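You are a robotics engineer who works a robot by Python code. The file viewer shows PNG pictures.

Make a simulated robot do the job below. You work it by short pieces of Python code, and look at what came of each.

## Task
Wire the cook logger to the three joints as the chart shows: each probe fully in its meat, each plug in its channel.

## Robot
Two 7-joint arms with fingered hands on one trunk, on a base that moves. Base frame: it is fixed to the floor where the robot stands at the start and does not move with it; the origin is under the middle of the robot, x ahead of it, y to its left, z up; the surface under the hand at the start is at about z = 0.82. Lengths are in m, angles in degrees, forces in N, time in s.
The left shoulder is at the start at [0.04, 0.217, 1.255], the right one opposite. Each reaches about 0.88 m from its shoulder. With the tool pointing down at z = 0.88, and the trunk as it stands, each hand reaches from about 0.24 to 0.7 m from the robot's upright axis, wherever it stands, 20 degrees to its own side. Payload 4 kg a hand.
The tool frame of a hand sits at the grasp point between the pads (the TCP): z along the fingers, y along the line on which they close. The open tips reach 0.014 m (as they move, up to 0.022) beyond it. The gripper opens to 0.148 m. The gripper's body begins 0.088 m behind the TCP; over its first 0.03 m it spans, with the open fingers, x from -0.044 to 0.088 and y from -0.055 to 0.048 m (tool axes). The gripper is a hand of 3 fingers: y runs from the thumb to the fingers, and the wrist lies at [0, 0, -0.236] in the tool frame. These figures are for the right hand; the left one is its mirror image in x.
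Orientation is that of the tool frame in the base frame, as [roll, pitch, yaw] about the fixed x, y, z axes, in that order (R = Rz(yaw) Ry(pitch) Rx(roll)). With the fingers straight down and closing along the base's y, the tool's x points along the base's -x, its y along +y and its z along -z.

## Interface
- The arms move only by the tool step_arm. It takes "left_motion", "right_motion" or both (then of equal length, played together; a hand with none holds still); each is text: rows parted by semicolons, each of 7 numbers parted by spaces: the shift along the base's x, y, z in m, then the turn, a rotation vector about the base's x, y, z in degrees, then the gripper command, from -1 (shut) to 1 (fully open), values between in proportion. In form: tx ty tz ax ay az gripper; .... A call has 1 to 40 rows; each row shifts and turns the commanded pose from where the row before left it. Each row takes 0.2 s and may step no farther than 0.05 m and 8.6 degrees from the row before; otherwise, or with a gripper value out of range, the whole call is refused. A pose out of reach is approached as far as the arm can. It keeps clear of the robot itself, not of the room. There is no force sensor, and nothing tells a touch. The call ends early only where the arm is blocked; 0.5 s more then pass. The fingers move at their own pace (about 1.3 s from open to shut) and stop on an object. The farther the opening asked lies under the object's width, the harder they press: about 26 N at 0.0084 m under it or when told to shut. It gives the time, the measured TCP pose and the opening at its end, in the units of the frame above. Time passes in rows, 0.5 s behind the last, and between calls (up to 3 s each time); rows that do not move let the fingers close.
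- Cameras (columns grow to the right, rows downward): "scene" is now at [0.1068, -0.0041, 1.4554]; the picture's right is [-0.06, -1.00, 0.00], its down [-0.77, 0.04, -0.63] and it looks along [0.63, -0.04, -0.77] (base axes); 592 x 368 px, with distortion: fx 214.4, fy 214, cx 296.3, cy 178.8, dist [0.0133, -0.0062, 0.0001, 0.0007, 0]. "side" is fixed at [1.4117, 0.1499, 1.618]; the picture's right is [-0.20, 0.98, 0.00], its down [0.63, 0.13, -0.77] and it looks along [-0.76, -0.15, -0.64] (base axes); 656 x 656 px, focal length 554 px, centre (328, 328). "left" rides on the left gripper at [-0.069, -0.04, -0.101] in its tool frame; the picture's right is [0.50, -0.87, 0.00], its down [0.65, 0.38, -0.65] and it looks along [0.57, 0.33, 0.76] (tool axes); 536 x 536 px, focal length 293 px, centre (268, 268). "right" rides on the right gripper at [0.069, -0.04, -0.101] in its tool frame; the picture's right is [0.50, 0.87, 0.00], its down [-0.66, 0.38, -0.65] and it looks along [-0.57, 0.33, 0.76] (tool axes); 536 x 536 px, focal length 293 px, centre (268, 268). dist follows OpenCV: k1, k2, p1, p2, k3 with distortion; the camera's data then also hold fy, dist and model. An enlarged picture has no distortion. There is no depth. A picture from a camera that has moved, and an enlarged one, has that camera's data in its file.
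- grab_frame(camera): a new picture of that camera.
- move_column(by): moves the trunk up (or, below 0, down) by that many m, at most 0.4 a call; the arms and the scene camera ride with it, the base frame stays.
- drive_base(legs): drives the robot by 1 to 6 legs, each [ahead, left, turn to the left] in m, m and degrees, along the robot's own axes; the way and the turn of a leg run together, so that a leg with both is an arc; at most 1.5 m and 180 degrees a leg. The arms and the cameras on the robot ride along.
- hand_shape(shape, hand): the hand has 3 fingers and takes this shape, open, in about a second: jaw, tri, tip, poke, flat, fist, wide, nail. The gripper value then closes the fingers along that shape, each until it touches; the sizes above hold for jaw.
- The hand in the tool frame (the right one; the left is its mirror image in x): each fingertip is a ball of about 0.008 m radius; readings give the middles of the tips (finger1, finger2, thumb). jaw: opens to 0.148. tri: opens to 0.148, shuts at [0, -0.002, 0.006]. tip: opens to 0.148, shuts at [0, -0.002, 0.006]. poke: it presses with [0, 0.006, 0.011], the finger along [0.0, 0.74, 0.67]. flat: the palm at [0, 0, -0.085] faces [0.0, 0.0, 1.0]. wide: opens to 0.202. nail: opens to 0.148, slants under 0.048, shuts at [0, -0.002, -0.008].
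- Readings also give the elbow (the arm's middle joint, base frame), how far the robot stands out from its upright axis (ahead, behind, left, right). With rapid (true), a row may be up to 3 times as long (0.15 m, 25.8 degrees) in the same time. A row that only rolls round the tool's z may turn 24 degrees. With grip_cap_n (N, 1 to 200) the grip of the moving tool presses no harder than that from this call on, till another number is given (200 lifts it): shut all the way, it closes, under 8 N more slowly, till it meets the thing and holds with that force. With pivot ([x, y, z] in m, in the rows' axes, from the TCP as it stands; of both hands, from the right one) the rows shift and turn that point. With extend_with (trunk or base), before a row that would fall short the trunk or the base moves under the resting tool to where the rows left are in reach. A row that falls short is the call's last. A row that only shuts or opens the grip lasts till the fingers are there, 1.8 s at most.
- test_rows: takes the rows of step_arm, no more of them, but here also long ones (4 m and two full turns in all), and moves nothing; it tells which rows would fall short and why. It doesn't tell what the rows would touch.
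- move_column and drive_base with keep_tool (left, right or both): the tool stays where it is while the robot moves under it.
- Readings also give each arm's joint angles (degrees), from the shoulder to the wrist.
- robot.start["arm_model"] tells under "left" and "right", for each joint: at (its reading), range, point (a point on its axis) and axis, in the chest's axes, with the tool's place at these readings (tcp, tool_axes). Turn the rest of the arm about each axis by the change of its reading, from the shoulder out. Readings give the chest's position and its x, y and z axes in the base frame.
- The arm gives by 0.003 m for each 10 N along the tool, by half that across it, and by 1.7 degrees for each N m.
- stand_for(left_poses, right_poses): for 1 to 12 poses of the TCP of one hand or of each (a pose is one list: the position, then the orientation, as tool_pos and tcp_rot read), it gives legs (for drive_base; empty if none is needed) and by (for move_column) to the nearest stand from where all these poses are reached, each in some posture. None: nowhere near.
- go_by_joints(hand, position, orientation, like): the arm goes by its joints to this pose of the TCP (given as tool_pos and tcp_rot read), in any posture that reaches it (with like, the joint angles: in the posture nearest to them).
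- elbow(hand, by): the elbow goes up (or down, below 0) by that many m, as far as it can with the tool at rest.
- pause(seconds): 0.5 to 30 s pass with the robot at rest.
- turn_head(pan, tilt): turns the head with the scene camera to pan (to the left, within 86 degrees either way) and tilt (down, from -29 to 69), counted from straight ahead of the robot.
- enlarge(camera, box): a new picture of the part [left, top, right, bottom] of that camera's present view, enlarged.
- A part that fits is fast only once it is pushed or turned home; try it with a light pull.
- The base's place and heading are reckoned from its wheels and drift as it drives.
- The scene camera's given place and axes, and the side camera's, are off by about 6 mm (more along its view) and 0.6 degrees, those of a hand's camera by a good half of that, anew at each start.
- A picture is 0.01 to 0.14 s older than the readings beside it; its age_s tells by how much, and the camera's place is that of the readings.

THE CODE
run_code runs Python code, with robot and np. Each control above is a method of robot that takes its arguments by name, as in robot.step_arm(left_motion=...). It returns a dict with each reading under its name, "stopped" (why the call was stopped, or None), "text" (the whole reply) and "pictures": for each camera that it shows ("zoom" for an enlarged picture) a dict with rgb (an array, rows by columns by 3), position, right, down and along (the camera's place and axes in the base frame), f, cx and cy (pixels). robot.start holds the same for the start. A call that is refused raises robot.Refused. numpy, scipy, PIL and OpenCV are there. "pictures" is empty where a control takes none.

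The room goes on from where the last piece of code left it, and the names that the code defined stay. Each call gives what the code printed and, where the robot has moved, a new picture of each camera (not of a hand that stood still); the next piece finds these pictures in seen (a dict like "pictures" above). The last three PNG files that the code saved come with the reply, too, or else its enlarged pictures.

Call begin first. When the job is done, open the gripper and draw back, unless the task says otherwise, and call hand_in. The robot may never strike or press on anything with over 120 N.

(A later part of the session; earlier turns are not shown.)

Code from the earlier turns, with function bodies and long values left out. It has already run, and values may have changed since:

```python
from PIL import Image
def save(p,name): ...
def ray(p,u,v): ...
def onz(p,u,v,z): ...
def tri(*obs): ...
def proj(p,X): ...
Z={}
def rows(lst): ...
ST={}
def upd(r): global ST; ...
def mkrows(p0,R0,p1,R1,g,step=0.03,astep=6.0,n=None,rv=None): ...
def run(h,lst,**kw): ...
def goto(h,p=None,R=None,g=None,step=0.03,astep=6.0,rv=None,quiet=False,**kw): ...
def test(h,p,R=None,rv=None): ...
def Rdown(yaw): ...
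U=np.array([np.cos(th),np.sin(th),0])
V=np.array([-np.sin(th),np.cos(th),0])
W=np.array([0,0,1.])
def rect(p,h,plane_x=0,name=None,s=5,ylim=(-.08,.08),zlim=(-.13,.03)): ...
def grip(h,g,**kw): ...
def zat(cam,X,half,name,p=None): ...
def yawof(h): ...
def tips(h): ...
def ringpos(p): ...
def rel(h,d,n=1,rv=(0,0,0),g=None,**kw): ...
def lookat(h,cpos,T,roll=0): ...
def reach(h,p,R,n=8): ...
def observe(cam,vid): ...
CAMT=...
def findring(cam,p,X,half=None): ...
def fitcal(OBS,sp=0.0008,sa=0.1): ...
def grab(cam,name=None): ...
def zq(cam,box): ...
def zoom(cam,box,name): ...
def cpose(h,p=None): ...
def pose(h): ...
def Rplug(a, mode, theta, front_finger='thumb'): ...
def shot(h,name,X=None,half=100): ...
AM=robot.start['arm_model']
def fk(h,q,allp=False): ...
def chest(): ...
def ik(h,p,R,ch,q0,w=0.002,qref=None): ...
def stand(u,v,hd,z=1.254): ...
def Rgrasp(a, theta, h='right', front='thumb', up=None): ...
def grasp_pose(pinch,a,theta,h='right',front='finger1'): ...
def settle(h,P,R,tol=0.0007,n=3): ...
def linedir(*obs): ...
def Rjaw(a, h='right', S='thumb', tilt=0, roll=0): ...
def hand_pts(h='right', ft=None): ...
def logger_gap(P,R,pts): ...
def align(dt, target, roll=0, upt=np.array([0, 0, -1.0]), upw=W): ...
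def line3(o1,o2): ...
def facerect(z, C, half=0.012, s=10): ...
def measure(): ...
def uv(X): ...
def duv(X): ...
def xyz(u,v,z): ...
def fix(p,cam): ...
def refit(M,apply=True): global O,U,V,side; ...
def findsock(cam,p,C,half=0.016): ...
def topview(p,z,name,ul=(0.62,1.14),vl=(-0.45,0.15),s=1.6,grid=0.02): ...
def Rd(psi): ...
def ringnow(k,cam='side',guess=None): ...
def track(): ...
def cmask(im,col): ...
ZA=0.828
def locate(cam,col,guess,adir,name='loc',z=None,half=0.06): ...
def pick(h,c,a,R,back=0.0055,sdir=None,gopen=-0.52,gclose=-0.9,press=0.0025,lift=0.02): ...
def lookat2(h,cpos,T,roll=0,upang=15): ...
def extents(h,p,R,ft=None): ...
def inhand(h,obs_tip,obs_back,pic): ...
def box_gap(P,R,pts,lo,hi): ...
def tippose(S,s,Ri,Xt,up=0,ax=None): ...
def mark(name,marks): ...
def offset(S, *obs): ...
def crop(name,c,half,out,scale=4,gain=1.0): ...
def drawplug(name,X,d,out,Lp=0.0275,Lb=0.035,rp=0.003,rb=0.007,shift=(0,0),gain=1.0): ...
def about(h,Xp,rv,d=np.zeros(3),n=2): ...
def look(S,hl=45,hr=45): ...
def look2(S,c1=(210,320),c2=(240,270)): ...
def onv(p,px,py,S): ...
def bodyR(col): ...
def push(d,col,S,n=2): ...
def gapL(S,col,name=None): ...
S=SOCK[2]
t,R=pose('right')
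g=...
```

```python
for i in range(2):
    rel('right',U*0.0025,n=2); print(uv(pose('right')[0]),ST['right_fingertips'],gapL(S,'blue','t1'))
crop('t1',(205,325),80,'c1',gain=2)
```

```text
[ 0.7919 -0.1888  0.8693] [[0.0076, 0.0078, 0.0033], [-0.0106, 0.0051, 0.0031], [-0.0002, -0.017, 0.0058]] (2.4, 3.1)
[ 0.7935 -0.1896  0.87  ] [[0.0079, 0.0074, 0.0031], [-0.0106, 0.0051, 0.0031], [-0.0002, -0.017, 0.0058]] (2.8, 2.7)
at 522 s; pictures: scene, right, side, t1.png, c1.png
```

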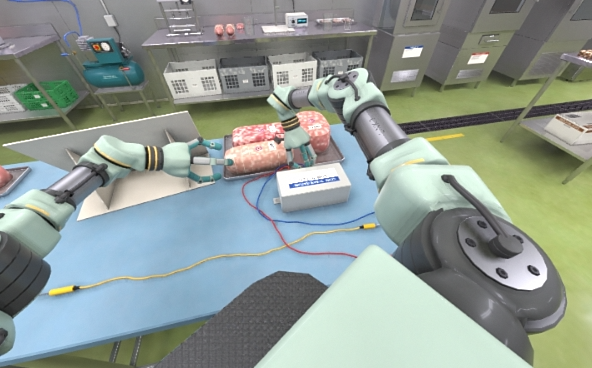

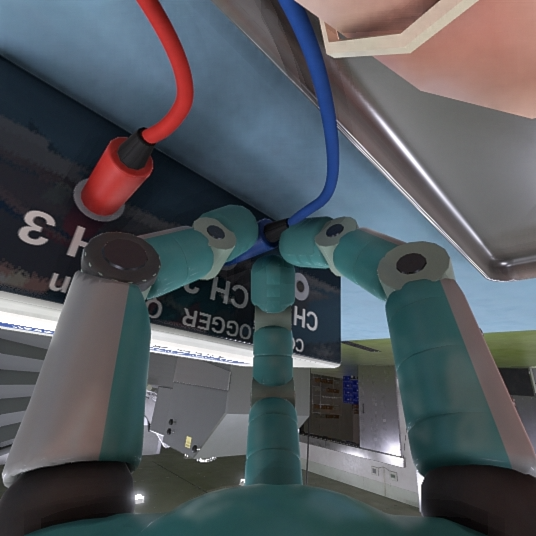

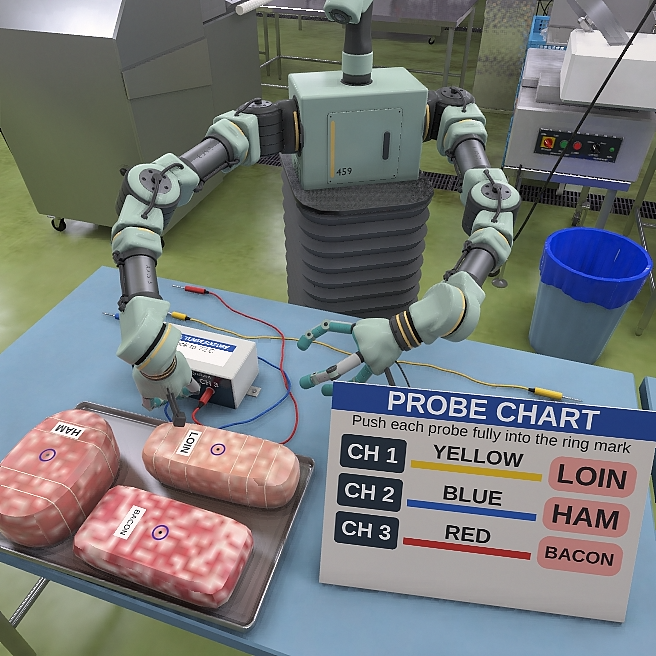

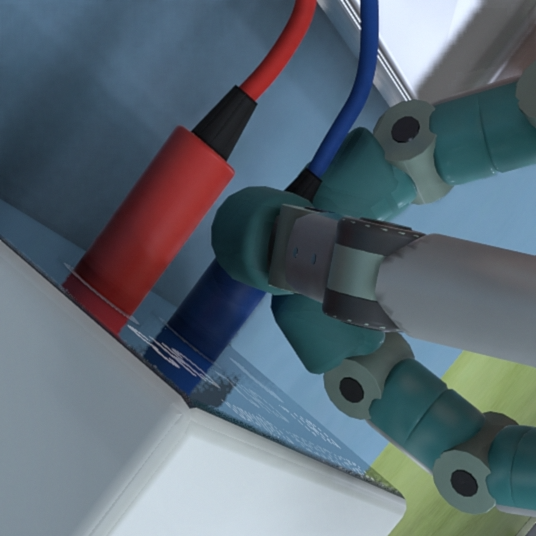

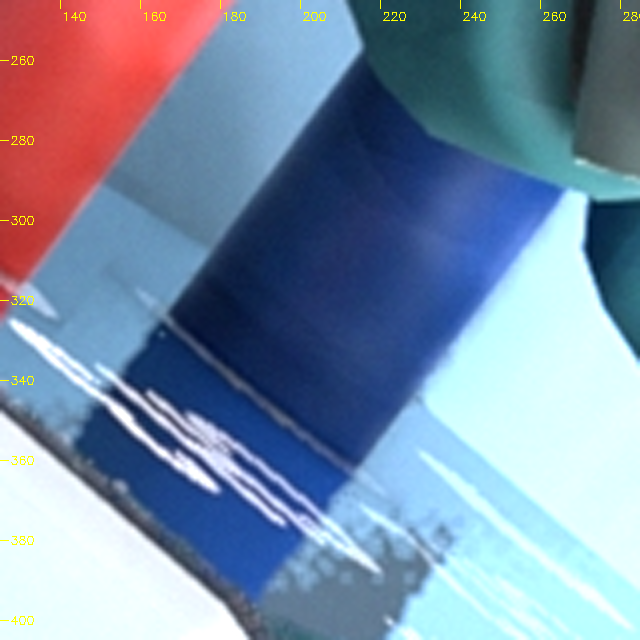

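```python
grip('right',-0.58,grip_cap_n=200)
rel('right',-V*0.001+W*0.012,n=3)
rel('right',W*0.03,n=3)
rel('right',W*0.07-U*0.01,n=4,rv=-V*15)
zat('side',S+U*0.03,55,'t2'); print(track())
grip('right',0)
c_,a_=locate('scene','yellow',xyz(0.54,-0.33,ZA),-V,name='t1')
R=Rjaw(a_); P=c_+W*0.085+a_*0.02
goto('right',xyz(0.68,-0.29,1.03),R)
ok,t=reach('right',P,R); print(t)
if ok:
    goto('right',P+W*0.08,R); goto('right',P,R); print(ST['right_joint angles'])
    c_,a_=locate('right','yellow',c_,a_)
```

```text
right w 0.0314 [[0.0211, 0.0119, 0.0064], [-0.0199, 0.0121, 0.0058], [-0.0001, -0.0234, 0.0069]]
{'loin': [42.7, 4.8], 'ham': [45.5, 7.4], 'bacon': [40.9, 8.4]}
right w 0.073 [[0.0388, 0.0221, 0.0062], [-0.0393, 0.0211, 0.0056], [0.0006, -0.0452, 0.0057]]
yellow centre [ 0.5419 -0.3203  0.8274] dir [-0.0655 -0.9979  0.    ] len 36.5 wid 15.3
right at [ 0.6501 -0.3569  1.0278] err mm [ 0.9  1.9 -2.8] deg [ 0.2 -0.  -0.3] w 0.0731
every row is in reach
right fingertips at the last pose, as now bent (base frame): [[0.534, -0.361, 0.91], [0.522, -0.438, 0.91], [0.462, -0.389, 0.91]]
right at [ 0.5058 -0.3972  0.9941] err mm [ 0.2 -2.3  1.1] deg [ 0.1  0.1 -0.1] w 0.0731
right at [ 0.5066 -0.3955  0.9145] err mm [ 1.1 -0.6  1.5] deg [-0.3  0.2  0.3] w 0.0731
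[104.0, 112.4, -105.5, 139.4, -132.8, 113.3, -156.6]
yellow centre [ 0.5425 -0.319   0.8274] dir [-0.0682 -0.9977  0.    ] len 35.6 wid 13.5
at 535 s; pictures: scene, right, side, t2.png, t1.png, loc.png
```

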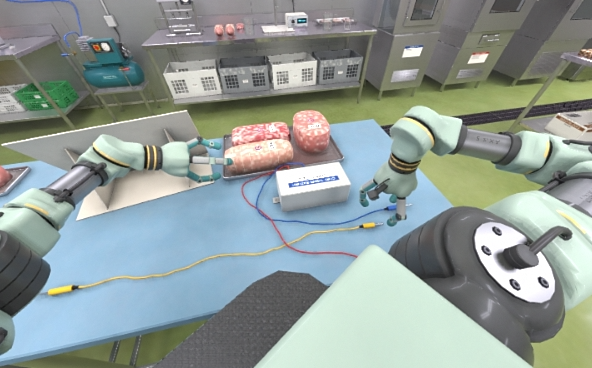

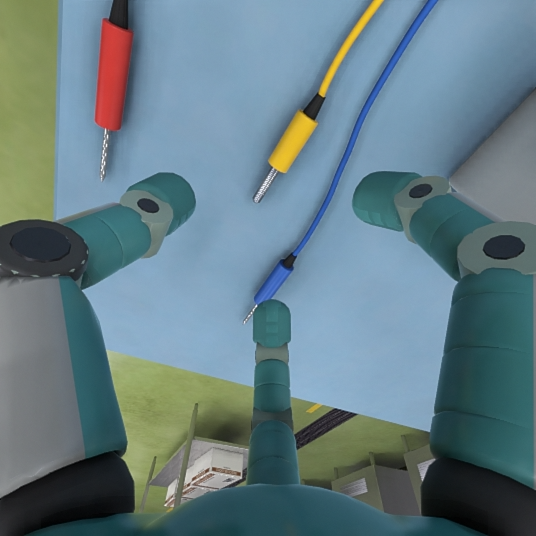

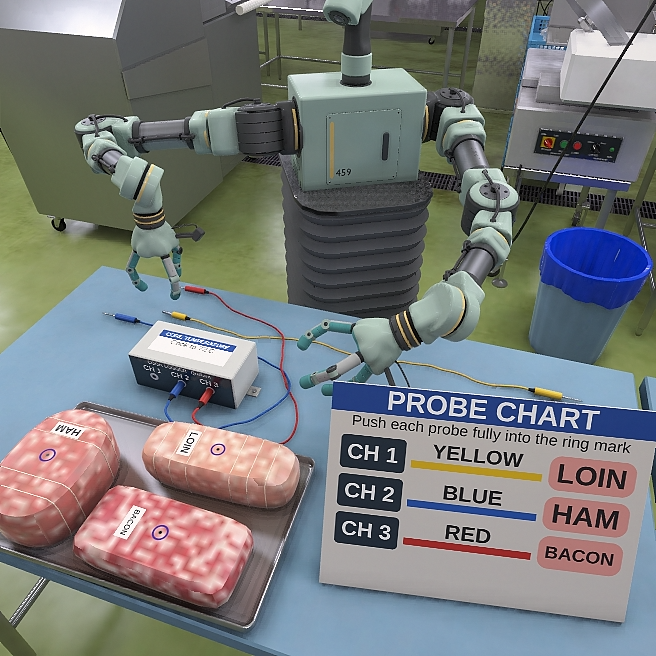

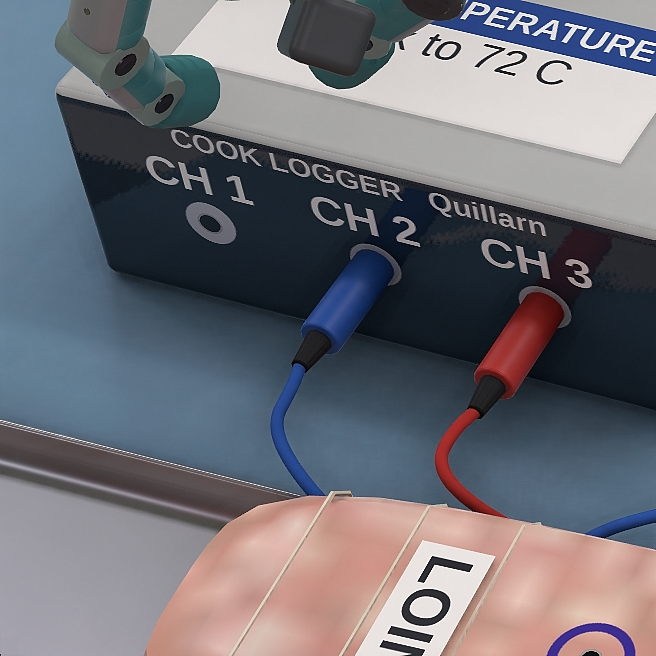

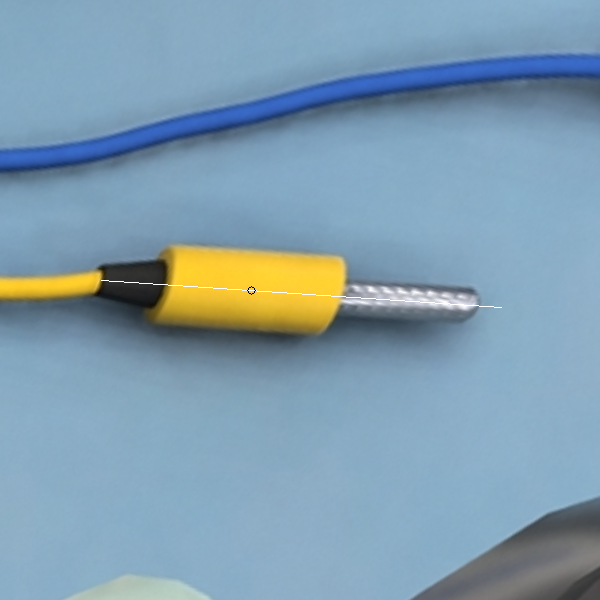

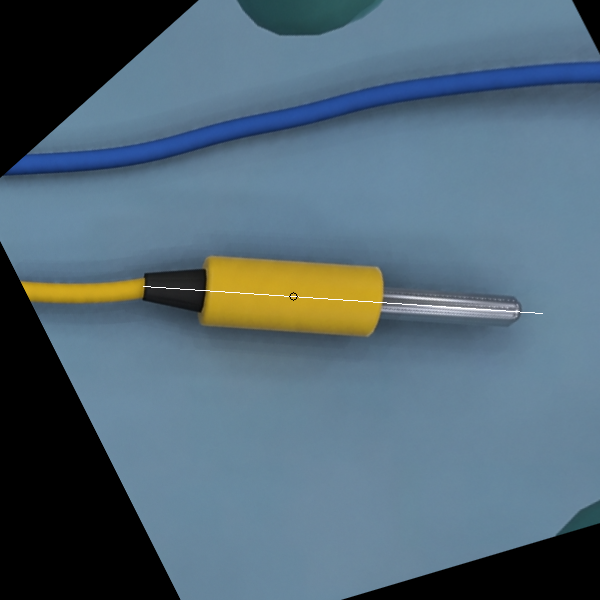

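```python
rel('right',W*0.02)
goto('right',c_+W*0.09,rv=[0,0,-180],astep=8); print(ST['right_joint angles'])
pick('right',c_,a_,Rjaw(-a_),gopen=-0.55)
t,R=pose('right'); shot('right','t1',t+a_*0.02-W*0.006,110)
rel('right',W*0.05,n=3)
goto('right',xyz(0.60,-0.42,0.91),rv=[0,0,55],step=0.015)
goto('right',xyz(0.70,-0.47,0.90),rv=[0,0,50],step=0.015)
goto('right',xyz(0.78,-0.45,0.88),rv=[0,0,45],step=0.015)
print(ST['right_joint angles'],ST['right_fingertips'])
```

```text
right at [ 0.5116 -0.3732  0.917 ] err mm [ 2.   0.8 -1. ] deg [ 0.1  0.2 -0.2] w 0.0731
[126.0, 111.9, -120.1, 140.6, -140.4, 127.4, 19.5]
right w 0.0339 [[0.0193, 0.0109, 0.0042], [-0.0208, 0.0114, 0.006], [0.0005, -0.0241, 0.005]]
settled err [-0.6  2.9 -1.6] [ 0.  -0.3 -0.4]
before last step [-0.5 -0.1  1.1]
down [ 1.7  0.8 -1.1] [0.8283 0.828  0.828 ]
right w 0.0201 [[0.0044, 0.0078, 0.0009], [-0.0095, 0.0077, 0.0033], [-0.0007, -0.0165, 0.0048]]
lifted 0.0193 [[0.0056, 0.0063, 0.0019], [-0.0102, 0.0068, 0.0031], [-0.0007, -0.0165, 0.0048]]
right at [ 0.5574 -0.4803  0.9074] err mm [ 0.6 -0.1 -3.2] deg [-0.1  0.3  0.2] w 0.0204
right at [ 0.6493 -0.5412  0.9019] err mm [-2.1 -1.4  1.2] deg [ 0.5  0.2 -0.1] w 0.0203
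right at [ 0.7341 -0.5259  0.8797] err mm [ 1.1  2.  -0.9] deg [ 0.3 -0.4  0.3] w 0.0203
[73.4, 86.8, -82.6, 72.2, -117.5, 97.3, -160.9] [[0.0073, 0.0055, 0.0016], [-0.0099, 0.007, 0.0032], [-0.0007, -0.0163, 0.0046]]
at 559 s; pictures: scene, right, side, t1.png
```

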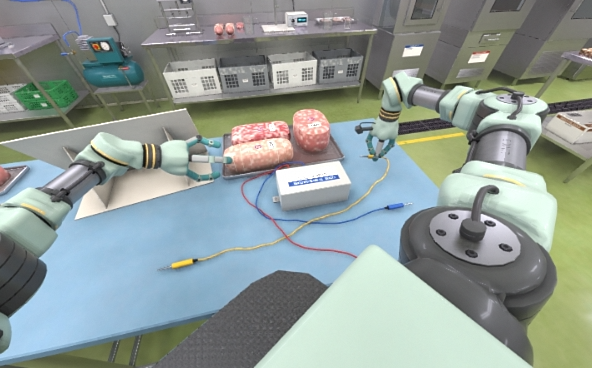

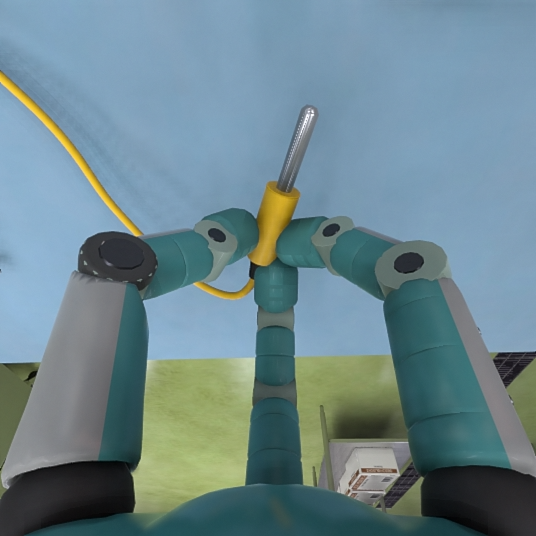

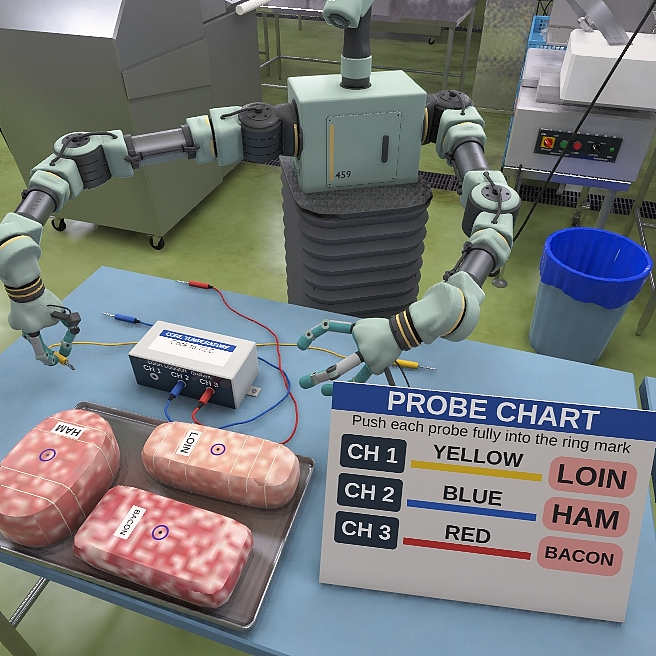

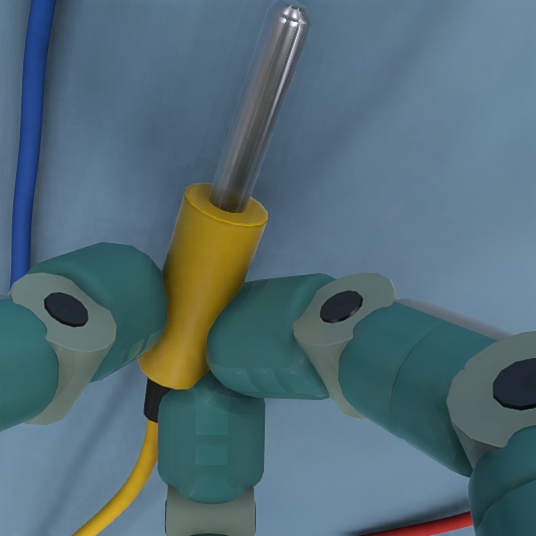

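```python
goto('right',xyz(0.78,-0.45,0.846),step=0.015)
rel('right',-W*0.009,n=3); print(tips('right')[:,2])
grip('right',-0.5)
rel('right',W*0.12,n=5)
zoom('side',[150,245,290,385],'t1')
topview(Z['t1'],0.828,'t2',ul=(0.36,0.7),vl=(-0.45,0.05),s=2)
```

```text
right at [ 0.735  -0.5291  0.8456] err mm [ 2.  -1.3 -1. ] deg [-0.1  0.1  0. ] w 0.0203
[0.8376 0.836  0.8354]
right w 0.0377 [[0.0218, 0.0127, 0.0052], [-0.0219, 0.0134, 0.0057], [-0.0003, -0.026, 0.0055]]
at 563 s; pictures: scene, right, side, t1.png, t2.png
```

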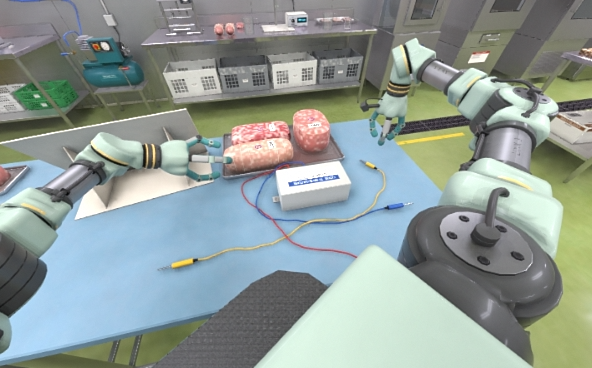

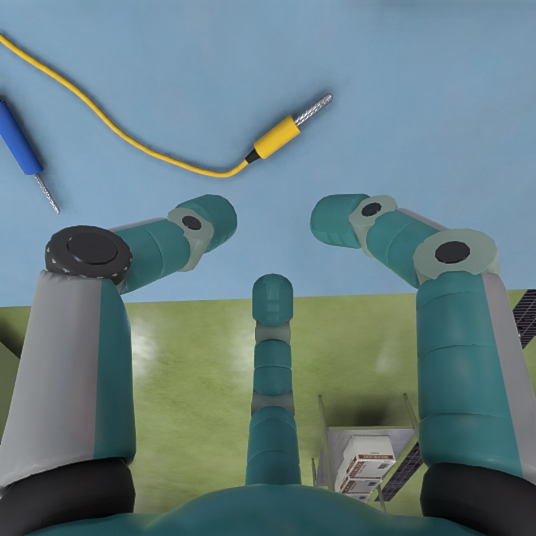

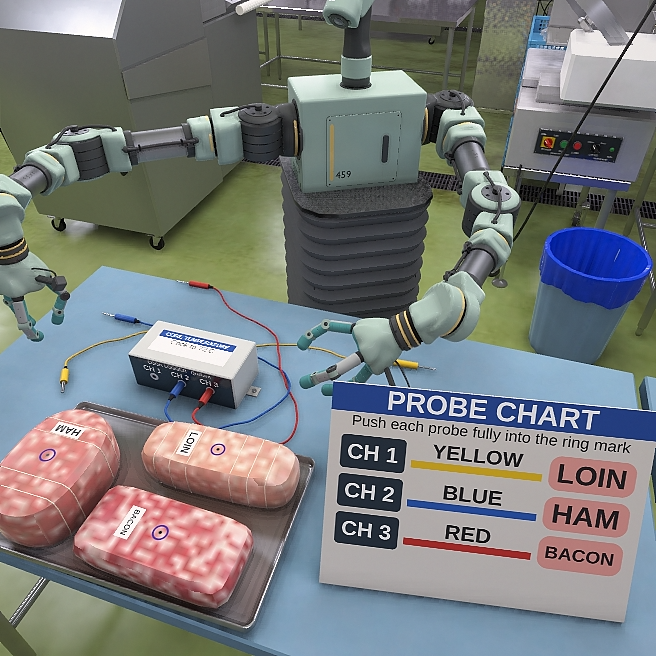

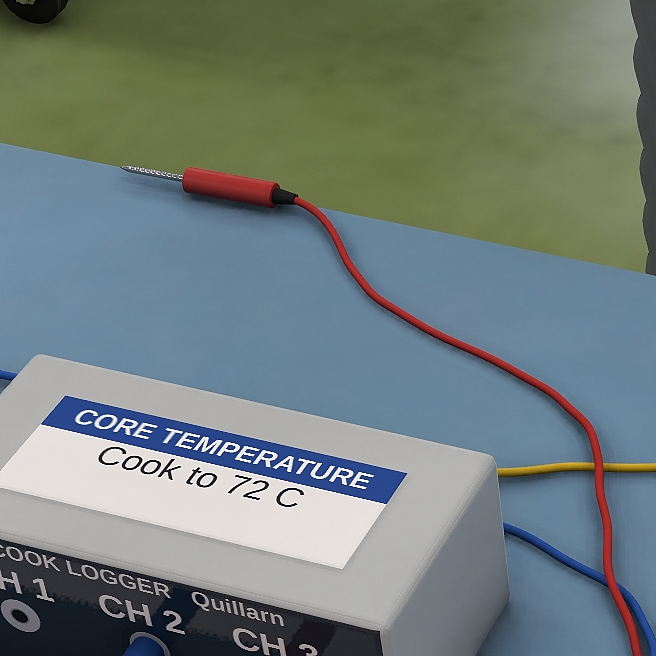

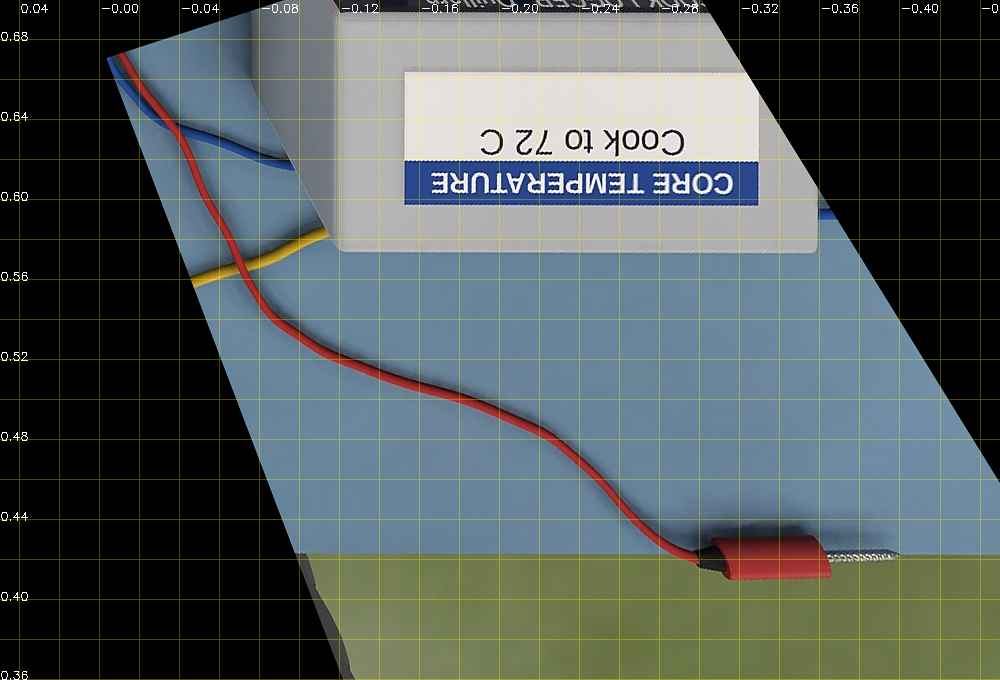

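```python
r=upd(robot.move_column(by=0.12)); print(r['stopped'],r['chest position'])
Rp=Rjaw(V); P=xyz(0.425,-0.345,0.92)
p0,R0=pose('right'); dy=((np.degrees(np.arctan2(Rp[1,0],Rp[0,0]))-yawof('right'))%360)-360; print(dy)
lst=mkrows(p0,R0,P+W*0.06,Rp,0,0.04,8,rv=[0,0,dy])
tt=robot.test_rows(right_motion=rows(lst+mkrows(P+W*0.06,Rp,xyz(0.425,-0.335,0.835),Rp,0)))['text']; print(tt)
if tt.startswith('every'):
    run('right',lst); goto('right',P,Rp)
    c_,a_=locate('right','red',xyz(0.42,-0.335,ZA),-V); print(ST['right_joint angles'])
```

```text
None [0.1446, -0.0492, 1.2945]
-146.1921830633969
right hand would fall short: row 16, 17, 18, 19 (row 16: joint 4 at its end (1 is at the shoulder); short by 0.009 m and 3.0 degrees; another posture of the arm reaches the last pose; with extend_with the robot looks for a place from which the rows are in reach)
right fingertips at the last pose, as now bent (base frame): [[0.376, -0.398, 0.831], [0.38, -0.353, 0.831], [0.417, -0.379, 0.831]]
at 565 s; pictures: scene, right, left, side
```

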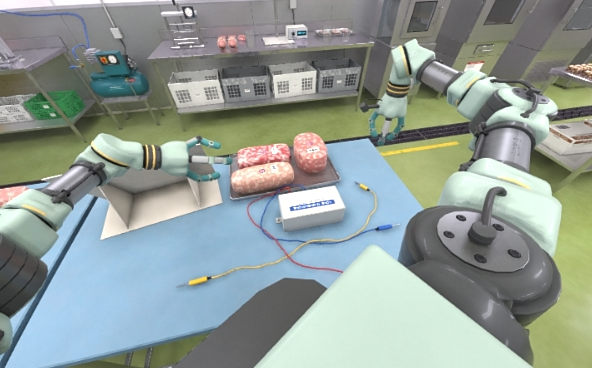

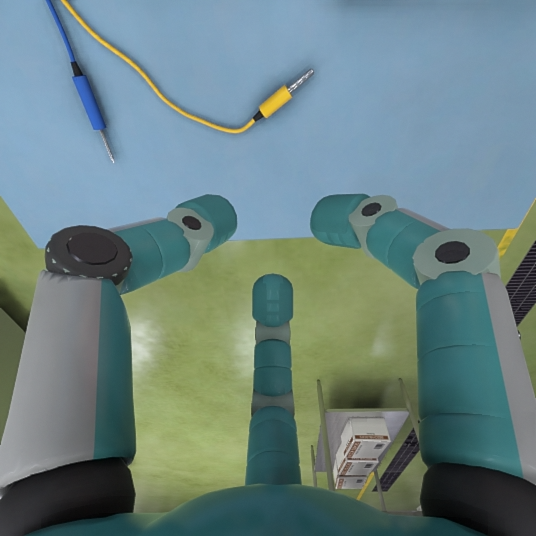

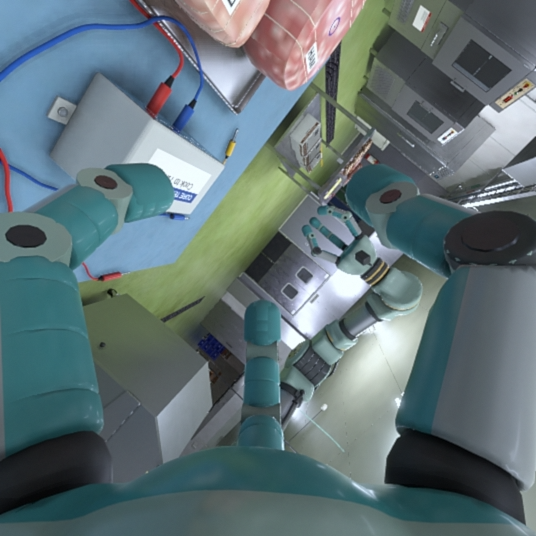

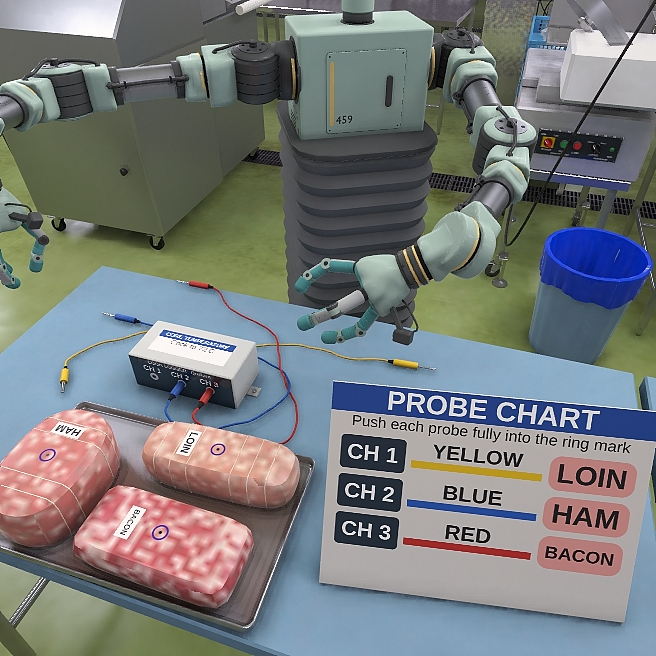

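```python
r=upd(robot.move_column(by=0.03)); print(r['stopped'],r['chest position'])
p0,R0=pose('right'); P1=xyz(0.50,-0.45,0.93); P=xyz(0.425,-0.35,0.89)
lst=mkrows(p0,R0,P1,Rp,0,0.04,8,rv=[0,0,dy])+mkrows(P1,Rp,P,Rp,0)
tt=robot.test_rows(right_motion=rows(lst+mkrows(P,Rp,xyz(0.422,-0.335,0.835),Rp,0)))['text']; print(tt)
if tt.startswith('every'):
    run('right',lst)
    c_,a_=locate('right','red',xyz(0.42,-0.335,ZA),-V); print(ST['right_joint angles'])
```

```text
None [0.1454, -0.0485, 1.3244]
right hand would fall short: row 25, 26 (row 25: joint 3, 5 at its end (1 is at the shoulder); short by 0.02 m and 0.0 degrees; another posture of the arm reaches the last pose; with extend_with the robot looks for a place from which the rows are in reach)
right fingertips at the last pose, as now bent (base frame): [[0.373, -0.396, 0.831], [0.378, -0.351, 0.83], [0.414, -0.377, 0.83]]
at 567 s; pictures: scene, right, left, side
```

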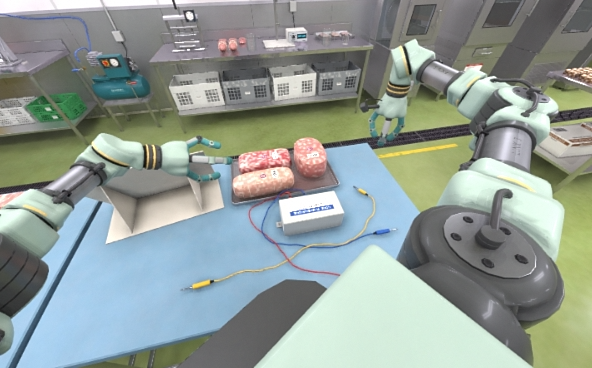

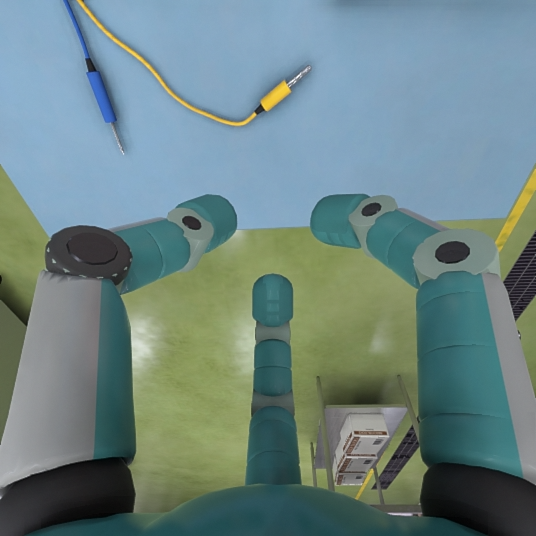

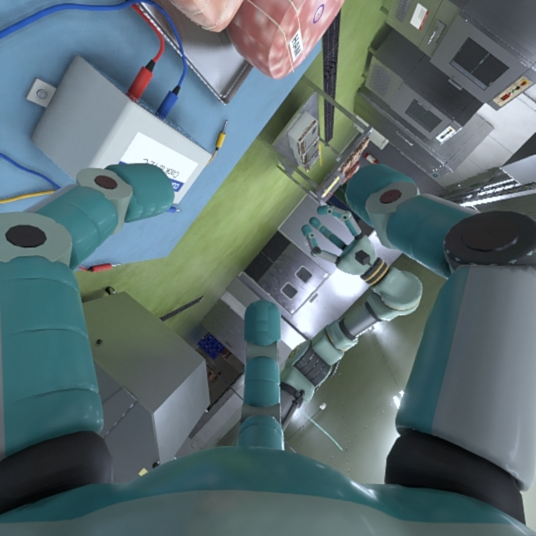

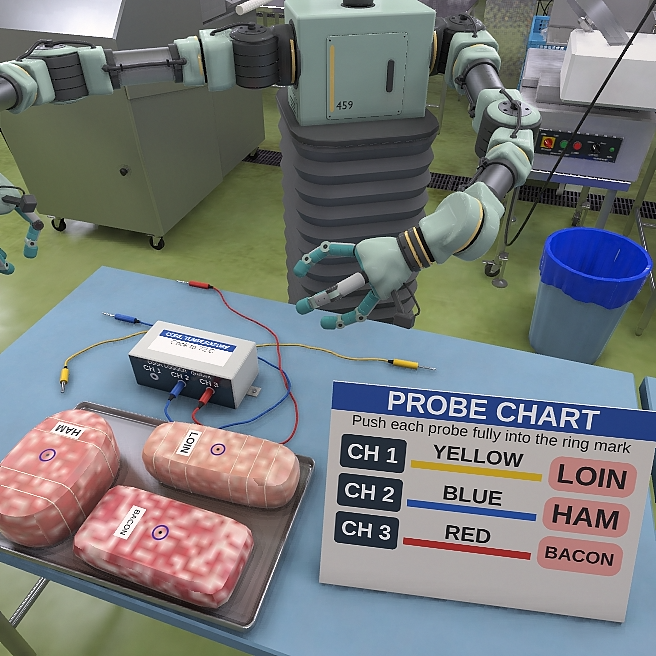

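```python
import inspect
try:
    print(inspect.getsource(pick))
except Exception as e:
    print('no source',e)
import dis
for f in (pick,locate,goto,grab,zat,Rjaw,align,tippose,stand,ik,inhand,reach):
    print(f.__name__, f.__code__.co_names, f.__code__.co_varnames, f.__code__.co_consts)
grab('scene','scene.png'); grab('side','side.png')
```

```text
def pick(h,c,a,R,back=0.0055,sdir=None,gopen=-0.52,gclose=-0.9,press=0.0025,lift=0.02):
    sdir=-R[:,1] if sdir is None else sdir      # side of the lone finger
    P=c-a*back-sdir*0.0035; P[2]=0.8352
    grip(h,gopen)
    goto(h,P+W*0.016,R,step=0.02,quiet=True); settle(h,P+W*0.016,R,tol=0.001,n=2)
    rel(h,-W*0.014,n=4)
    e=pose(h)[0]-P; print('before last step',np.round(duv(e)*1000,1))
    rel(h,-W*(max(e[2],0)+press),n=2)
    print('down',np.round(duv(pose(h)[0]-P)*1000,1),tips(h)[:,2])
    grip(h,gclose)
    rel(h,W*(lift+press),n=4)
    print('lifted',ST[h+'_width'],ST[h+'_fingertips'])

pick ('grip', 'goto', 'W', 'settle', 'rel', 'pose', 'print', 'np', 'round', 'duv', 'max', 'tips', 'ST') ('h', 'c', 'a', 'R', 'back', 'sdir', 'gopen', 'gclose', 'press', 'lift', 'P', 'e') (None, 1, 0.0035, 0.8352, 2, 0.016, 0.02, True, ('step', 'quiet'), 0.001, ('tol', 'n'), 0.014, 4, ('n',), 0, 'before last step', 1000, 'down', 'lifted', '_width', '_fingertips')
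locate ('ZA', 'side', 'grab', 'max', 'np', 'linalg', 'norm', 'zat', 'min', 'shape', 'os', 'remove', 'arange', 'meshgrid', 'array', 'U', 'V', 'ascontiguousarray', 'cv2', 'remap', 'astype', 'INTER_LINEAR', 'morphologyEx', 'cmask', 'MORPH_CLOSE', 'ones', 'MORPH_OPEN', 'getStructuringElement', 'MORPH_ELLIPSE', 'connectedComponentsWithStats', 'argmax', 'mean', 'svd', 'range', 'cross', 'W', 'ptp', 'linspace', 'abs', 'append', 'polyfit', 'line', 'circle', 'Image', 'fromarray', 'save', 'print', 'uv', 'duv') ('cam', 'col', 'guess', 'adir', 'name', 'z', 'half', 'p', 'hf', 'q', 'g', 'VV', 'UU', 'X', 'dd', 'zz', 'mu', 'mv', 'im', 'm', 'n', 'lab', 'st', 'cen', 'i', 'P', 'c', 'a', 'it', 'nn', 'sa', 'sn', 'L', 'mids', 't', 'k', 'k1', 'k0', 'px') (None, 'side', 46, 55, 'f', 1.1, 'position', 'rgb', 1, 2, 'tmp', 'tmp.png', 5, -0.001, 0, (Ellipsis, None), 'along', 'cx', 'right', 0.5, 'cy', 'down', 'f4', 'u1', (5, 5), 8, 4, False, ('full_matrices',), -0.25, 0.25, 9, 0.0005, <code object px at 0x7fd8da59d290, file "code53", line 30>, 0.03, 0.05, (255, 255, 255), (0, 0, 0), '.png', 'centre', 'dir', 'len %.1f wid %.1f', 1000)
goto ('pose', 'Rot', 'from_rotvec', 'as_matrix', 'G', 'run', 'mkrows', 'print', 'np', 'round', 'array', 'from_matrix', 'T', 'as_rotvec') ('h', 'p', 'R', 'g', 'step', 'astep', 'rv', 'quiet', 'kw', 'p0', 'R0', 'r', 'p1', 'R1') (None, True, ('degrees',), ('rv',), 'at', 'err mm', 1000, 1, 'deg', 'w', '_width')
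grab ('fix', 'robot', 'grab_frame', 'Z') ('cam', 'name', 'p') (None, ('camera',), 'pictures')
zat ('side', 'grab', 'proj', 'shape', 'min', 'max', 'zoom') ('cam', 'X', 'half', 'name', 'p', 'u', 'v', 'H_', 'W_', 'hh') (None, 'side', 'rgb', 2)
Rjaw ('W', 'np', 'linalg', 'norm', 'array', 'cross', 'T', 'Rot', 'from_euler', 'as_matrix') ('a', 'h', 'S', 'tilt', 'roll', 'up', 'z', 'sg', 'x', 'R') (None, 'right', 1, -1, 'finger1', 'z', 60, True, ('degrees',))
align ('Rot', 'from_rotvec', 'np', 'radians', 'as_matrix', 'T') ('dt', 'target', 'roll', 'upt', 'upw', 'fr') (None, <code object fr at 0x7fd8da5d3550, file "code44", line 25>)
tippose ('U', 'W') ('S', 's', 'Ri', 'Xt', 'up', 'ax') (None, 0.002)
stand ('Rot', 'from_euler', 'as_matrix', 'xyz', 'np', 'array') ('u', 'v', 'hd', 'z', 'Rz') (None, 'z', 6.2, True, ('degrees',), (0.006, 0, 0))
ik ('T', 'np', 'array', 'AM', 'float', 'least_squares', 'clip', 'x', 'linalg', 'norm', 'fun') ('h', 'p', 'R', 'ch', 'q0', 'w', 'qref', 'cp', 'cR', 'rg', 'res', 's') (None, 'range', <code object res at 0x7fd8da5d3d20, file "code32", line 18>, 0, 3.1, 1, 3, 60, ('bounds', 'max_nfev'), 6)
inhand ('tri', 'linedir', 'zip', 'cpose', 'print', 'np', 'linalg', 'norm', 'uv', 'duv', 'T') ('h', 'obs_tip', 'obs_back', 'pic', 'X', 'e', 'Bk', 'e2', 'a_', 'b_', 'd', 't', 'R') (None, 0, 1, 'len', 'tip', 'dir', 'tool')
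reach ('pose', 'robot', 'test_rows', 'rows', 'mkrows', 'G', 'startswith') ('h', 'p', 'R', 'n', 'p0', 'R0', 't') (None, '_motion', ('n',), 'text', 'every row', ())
at 567 s; pictures: none, as the robot has not moved
```

```python
for c in ('scene','side'):
    p=grab(c); Image.fromarray(p['rgb']).resize((p['rgb'].shape[1]*2,p['rgb'].shape[0]*2),Image.LANCZOS).save(c+'.png')
c,a=locate('scene','red',xyz(0.42,-0.335,0.828),-V,'loc')
```

```text
Traceback (most recent call last):
  File "code98", line 4, in <module>
    c,a=locate('scene','red',xyz(0.42,-0.335,0.828),-V,'loc')
        ~~~~~~^^^^^^^^^^^^^^^^^^^^^^^^^^^^^^^^^^^^^^^^^^^^^^^
  File "code53", line 21, in locate
    i=1+np.argmax(st[1:,4]); P=X[lab==i]; c=P.mean(0)
        ~~~~~~~~~^^^^^^^^^^
ValueError: attempt to get argmax of an empty sequence
at 567 s; pictures: scene.png, side.png
```

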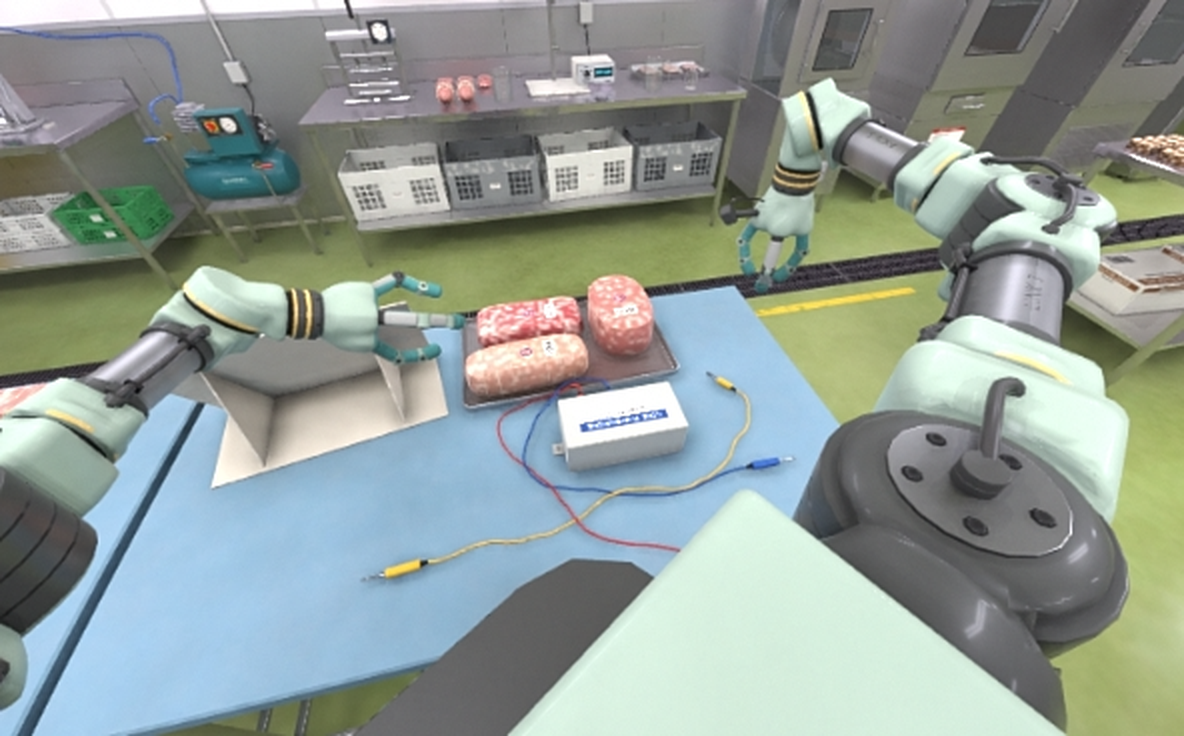

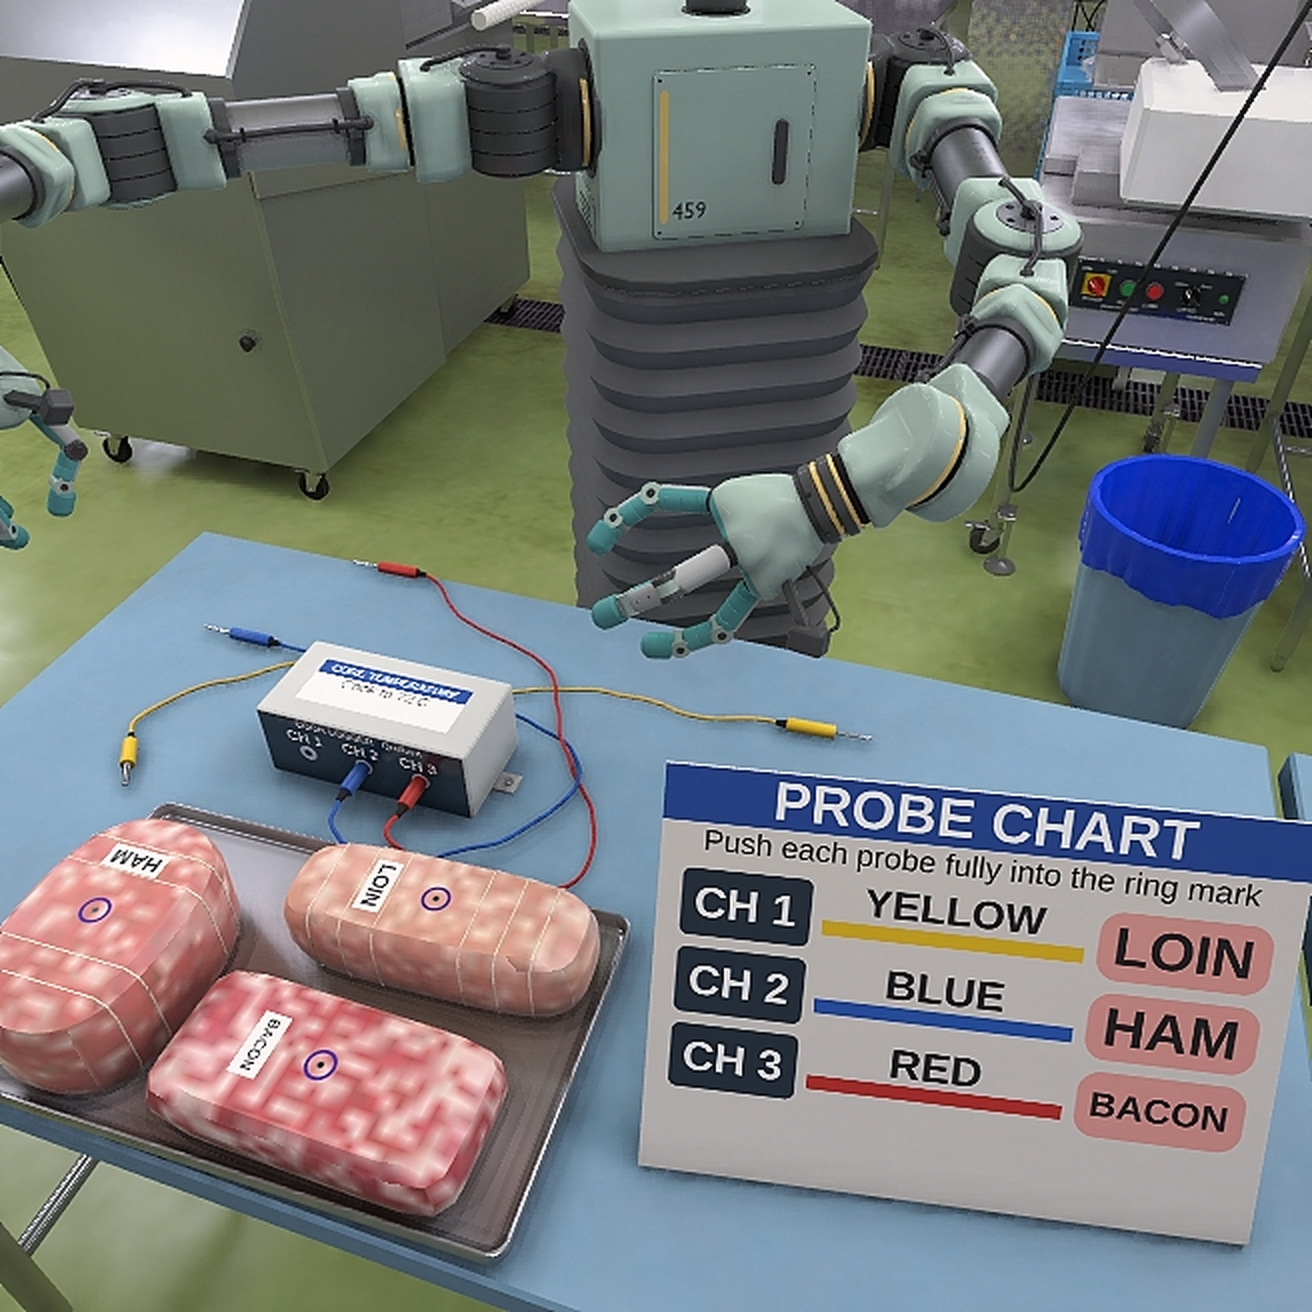

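```python
c,a=locate('side','red',xyz(0.42,-0.335,0.828),-V,'loc')
print(np.array(AM['right']['range']),np.array(AM['left']['range']))
```

```text
red centre [ 0.4205 -0.3373  0.8274] dir [ 0.0233 -0.9997 -0.    ] len 54.6 wid 19.9
[[ -66.  170.]
 [ -23.  147.]
 [-147.  147.]
 [   2.  144.]
 [-164.  164.]
 [-164.  164.]
 [-172.  172.]] [[ -66.  170.]
 [ -23.  147.]
 [-147.  147.]
 [   2.  144.]
 [-164.  164.]
 [-164.  164.]
 [-172.  172.]]
at 567 s; pictures: loc.png
```

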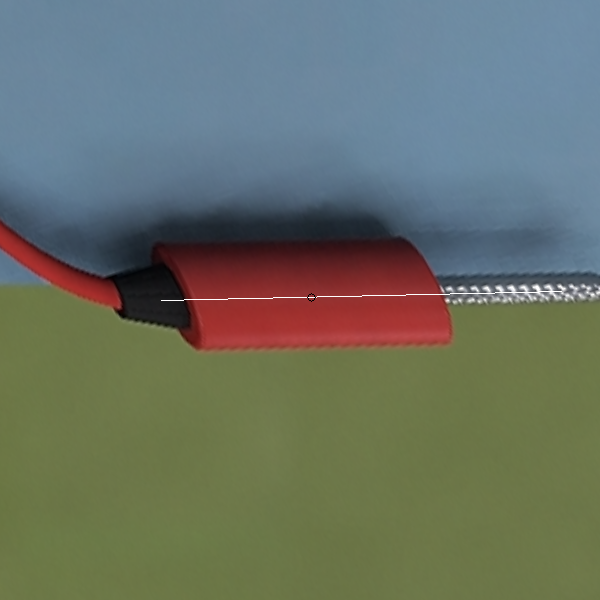

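```python
cR=np.array(ST['chest axes']).T; cp=np.array(ST['chest position'])
rng=np.random.default_rng(0); rg=np.array(AM['right']['range'])
def sols(h,P,R,ch,n=14):
    out=[]
    for i in range(n):
        q0=rng.uniform(rg[:,0]+10,rg[:,1]-10)
        q,e=ik(h,P,R,ch,q0,w=0.002,qref=np.array([40,40,0,80,0,0,0]))
        if e<1 and not any(np.abs(q-o).max()<8 for o in out): out.append(q)
    return out
cred,ared=c.copy(),a.copy()
for nm,R in (('std',Rjaw(ared)),('rev',Rjaw(-ared))):
  for z in (0.835,0.87):
    P=cred.copy(); P[2]=z
    for q in sols('right',P,R,(cp,cR)):
        pts=fk('right',q,True)[2]
        print(nm,z,np.round(q),'elbow',np.round(uv(cp+cR@pts[3]),2))
```

```text
std 0.835 [  44.   -7.  123.  134.   10. -124.  -65.] elbow [ 0.49 -0.07  1.05]
std 0.835 [ 52.  -1. 132. 134. 108. 113.  24.] elbow [ 0.53 -0.08  1.08]
std 0.835 [ -26.   -3.   52.  134.   81. -150.   48.] elbow [ 0.16 -0.27  0.99]
std 0.835 [-24.  87. -53. 134.  32. -56. 120.] elbow [ 0.46 -0.52  1.28]
std 0.87 [161.  87. 121. 140.  31. -56. 124.] elbow [ 0.48 -0.51  1.31]
std 0.87 [-62.  47.  21. 139.  68. -93.  80.] elbow [ 0.25 -0.54  1.19]
std 0.87 [ -50.   26.   31.  139.   80. -119.   71.] elbow [ 0.17 -0.47  1.1 ]
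std 0.87 [-12.  93. -65. 139.  31. -56. 123.] elbow [ 0.47 -0.52  1.31]
std 0.87 [ 40.  -8. 116. 140.  91. 141.  20.] elbow [ 0.47 -0.07  1.04]
std 0.87 [  51.   -1.  126.  140.    4. -124.  -76.] elbow [ 0.53 -0.08  1.08]
rev 0.835 [ 63.  12. 144. 134.  -9. -95.  73.] elbow [ 0.6  -0.13  1.14]
rev 0.835 [156.  93. 127. 134.  32. -56. -60.] elbow [ 0.46 -0.52  1.28]
rev 0.835 [  51.   -1.  131.  134.    2. -114.  100.] elbow [ 0.53 -0.08  1.08]
rev 0.835 [  49.   -3.  129.  134.  107.  116. -154.] elbow [ 0.52 -0.08  1.07]
rev 0.87 [-36.   9.  43. 140. 152. 148. -52.] elbow [ 0.16 -0.36  1.02]
rev 0.87 [ -8.  93. -69. 140.  32. -56. -57.] elbow [ 0.47 -0.52  1.31]
rev 0.87 [-22.  93. -57. 140.  31. -56. -56.] elbow [ 0.48 -0.51  1.31]
rev 0.87 [  45.   -5.  120.  140.   94.  133. -160.] elbow [ 0.5  -0.07  1.05]
rev 0.87 [148.  86. 134. 140.  30. -55. -55.] elbow [ 0.48 -0.51  1.31]
rev 0.87 [  41.   -7.  116.  140.   19. -140.  128.] elbow [ 0.47 -0.07  1.04]
rev 0.87 [ -48.   24.   32.  140.   81. -122. -110.] elbow [ 0.17 -0.46  1.09]
at 567 s; pictures: none, as the robot has not moved
```

```python
Rp=Rjaw(ared)
p0,R0=pose('right')
Pa=xyz(0.56,-0.44,0.97); Pb=cred+W*0.05+U*0.02
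L=mkrows(p0,R0,Pa,R0,-0.52,n=8)+mkrows(Pa,R0,Pb,Rp,-0.52,n=8)
L2=mkrows(Pb,Rp,cred+W*0.024,Rp,-0.52,n=2)+mkrows(cred+W*0.024,Rp,cred+W*0.006,Rp,-0.52,n=2)
print(robot.test_rows(right_motion=rows(L+L2))['text'])
```

```text
right hand would fall short: row 17, 18, 20 (row 17: joint 3, 5 at its end (1 is at the shoulder); short by 0.014 m and 0.0 degrees; another posture of the arm reaches the last pose; with extend_with the robot looks for a place from which the rows are in reach)
right fingertips at the last pose, as now bent (base frame): [[0.401, -0.356, 0.83], [0.397, -0.401, 0.829], [0.36, -0.376, 0.828]]
at 567 s; pictures: scene, side
```

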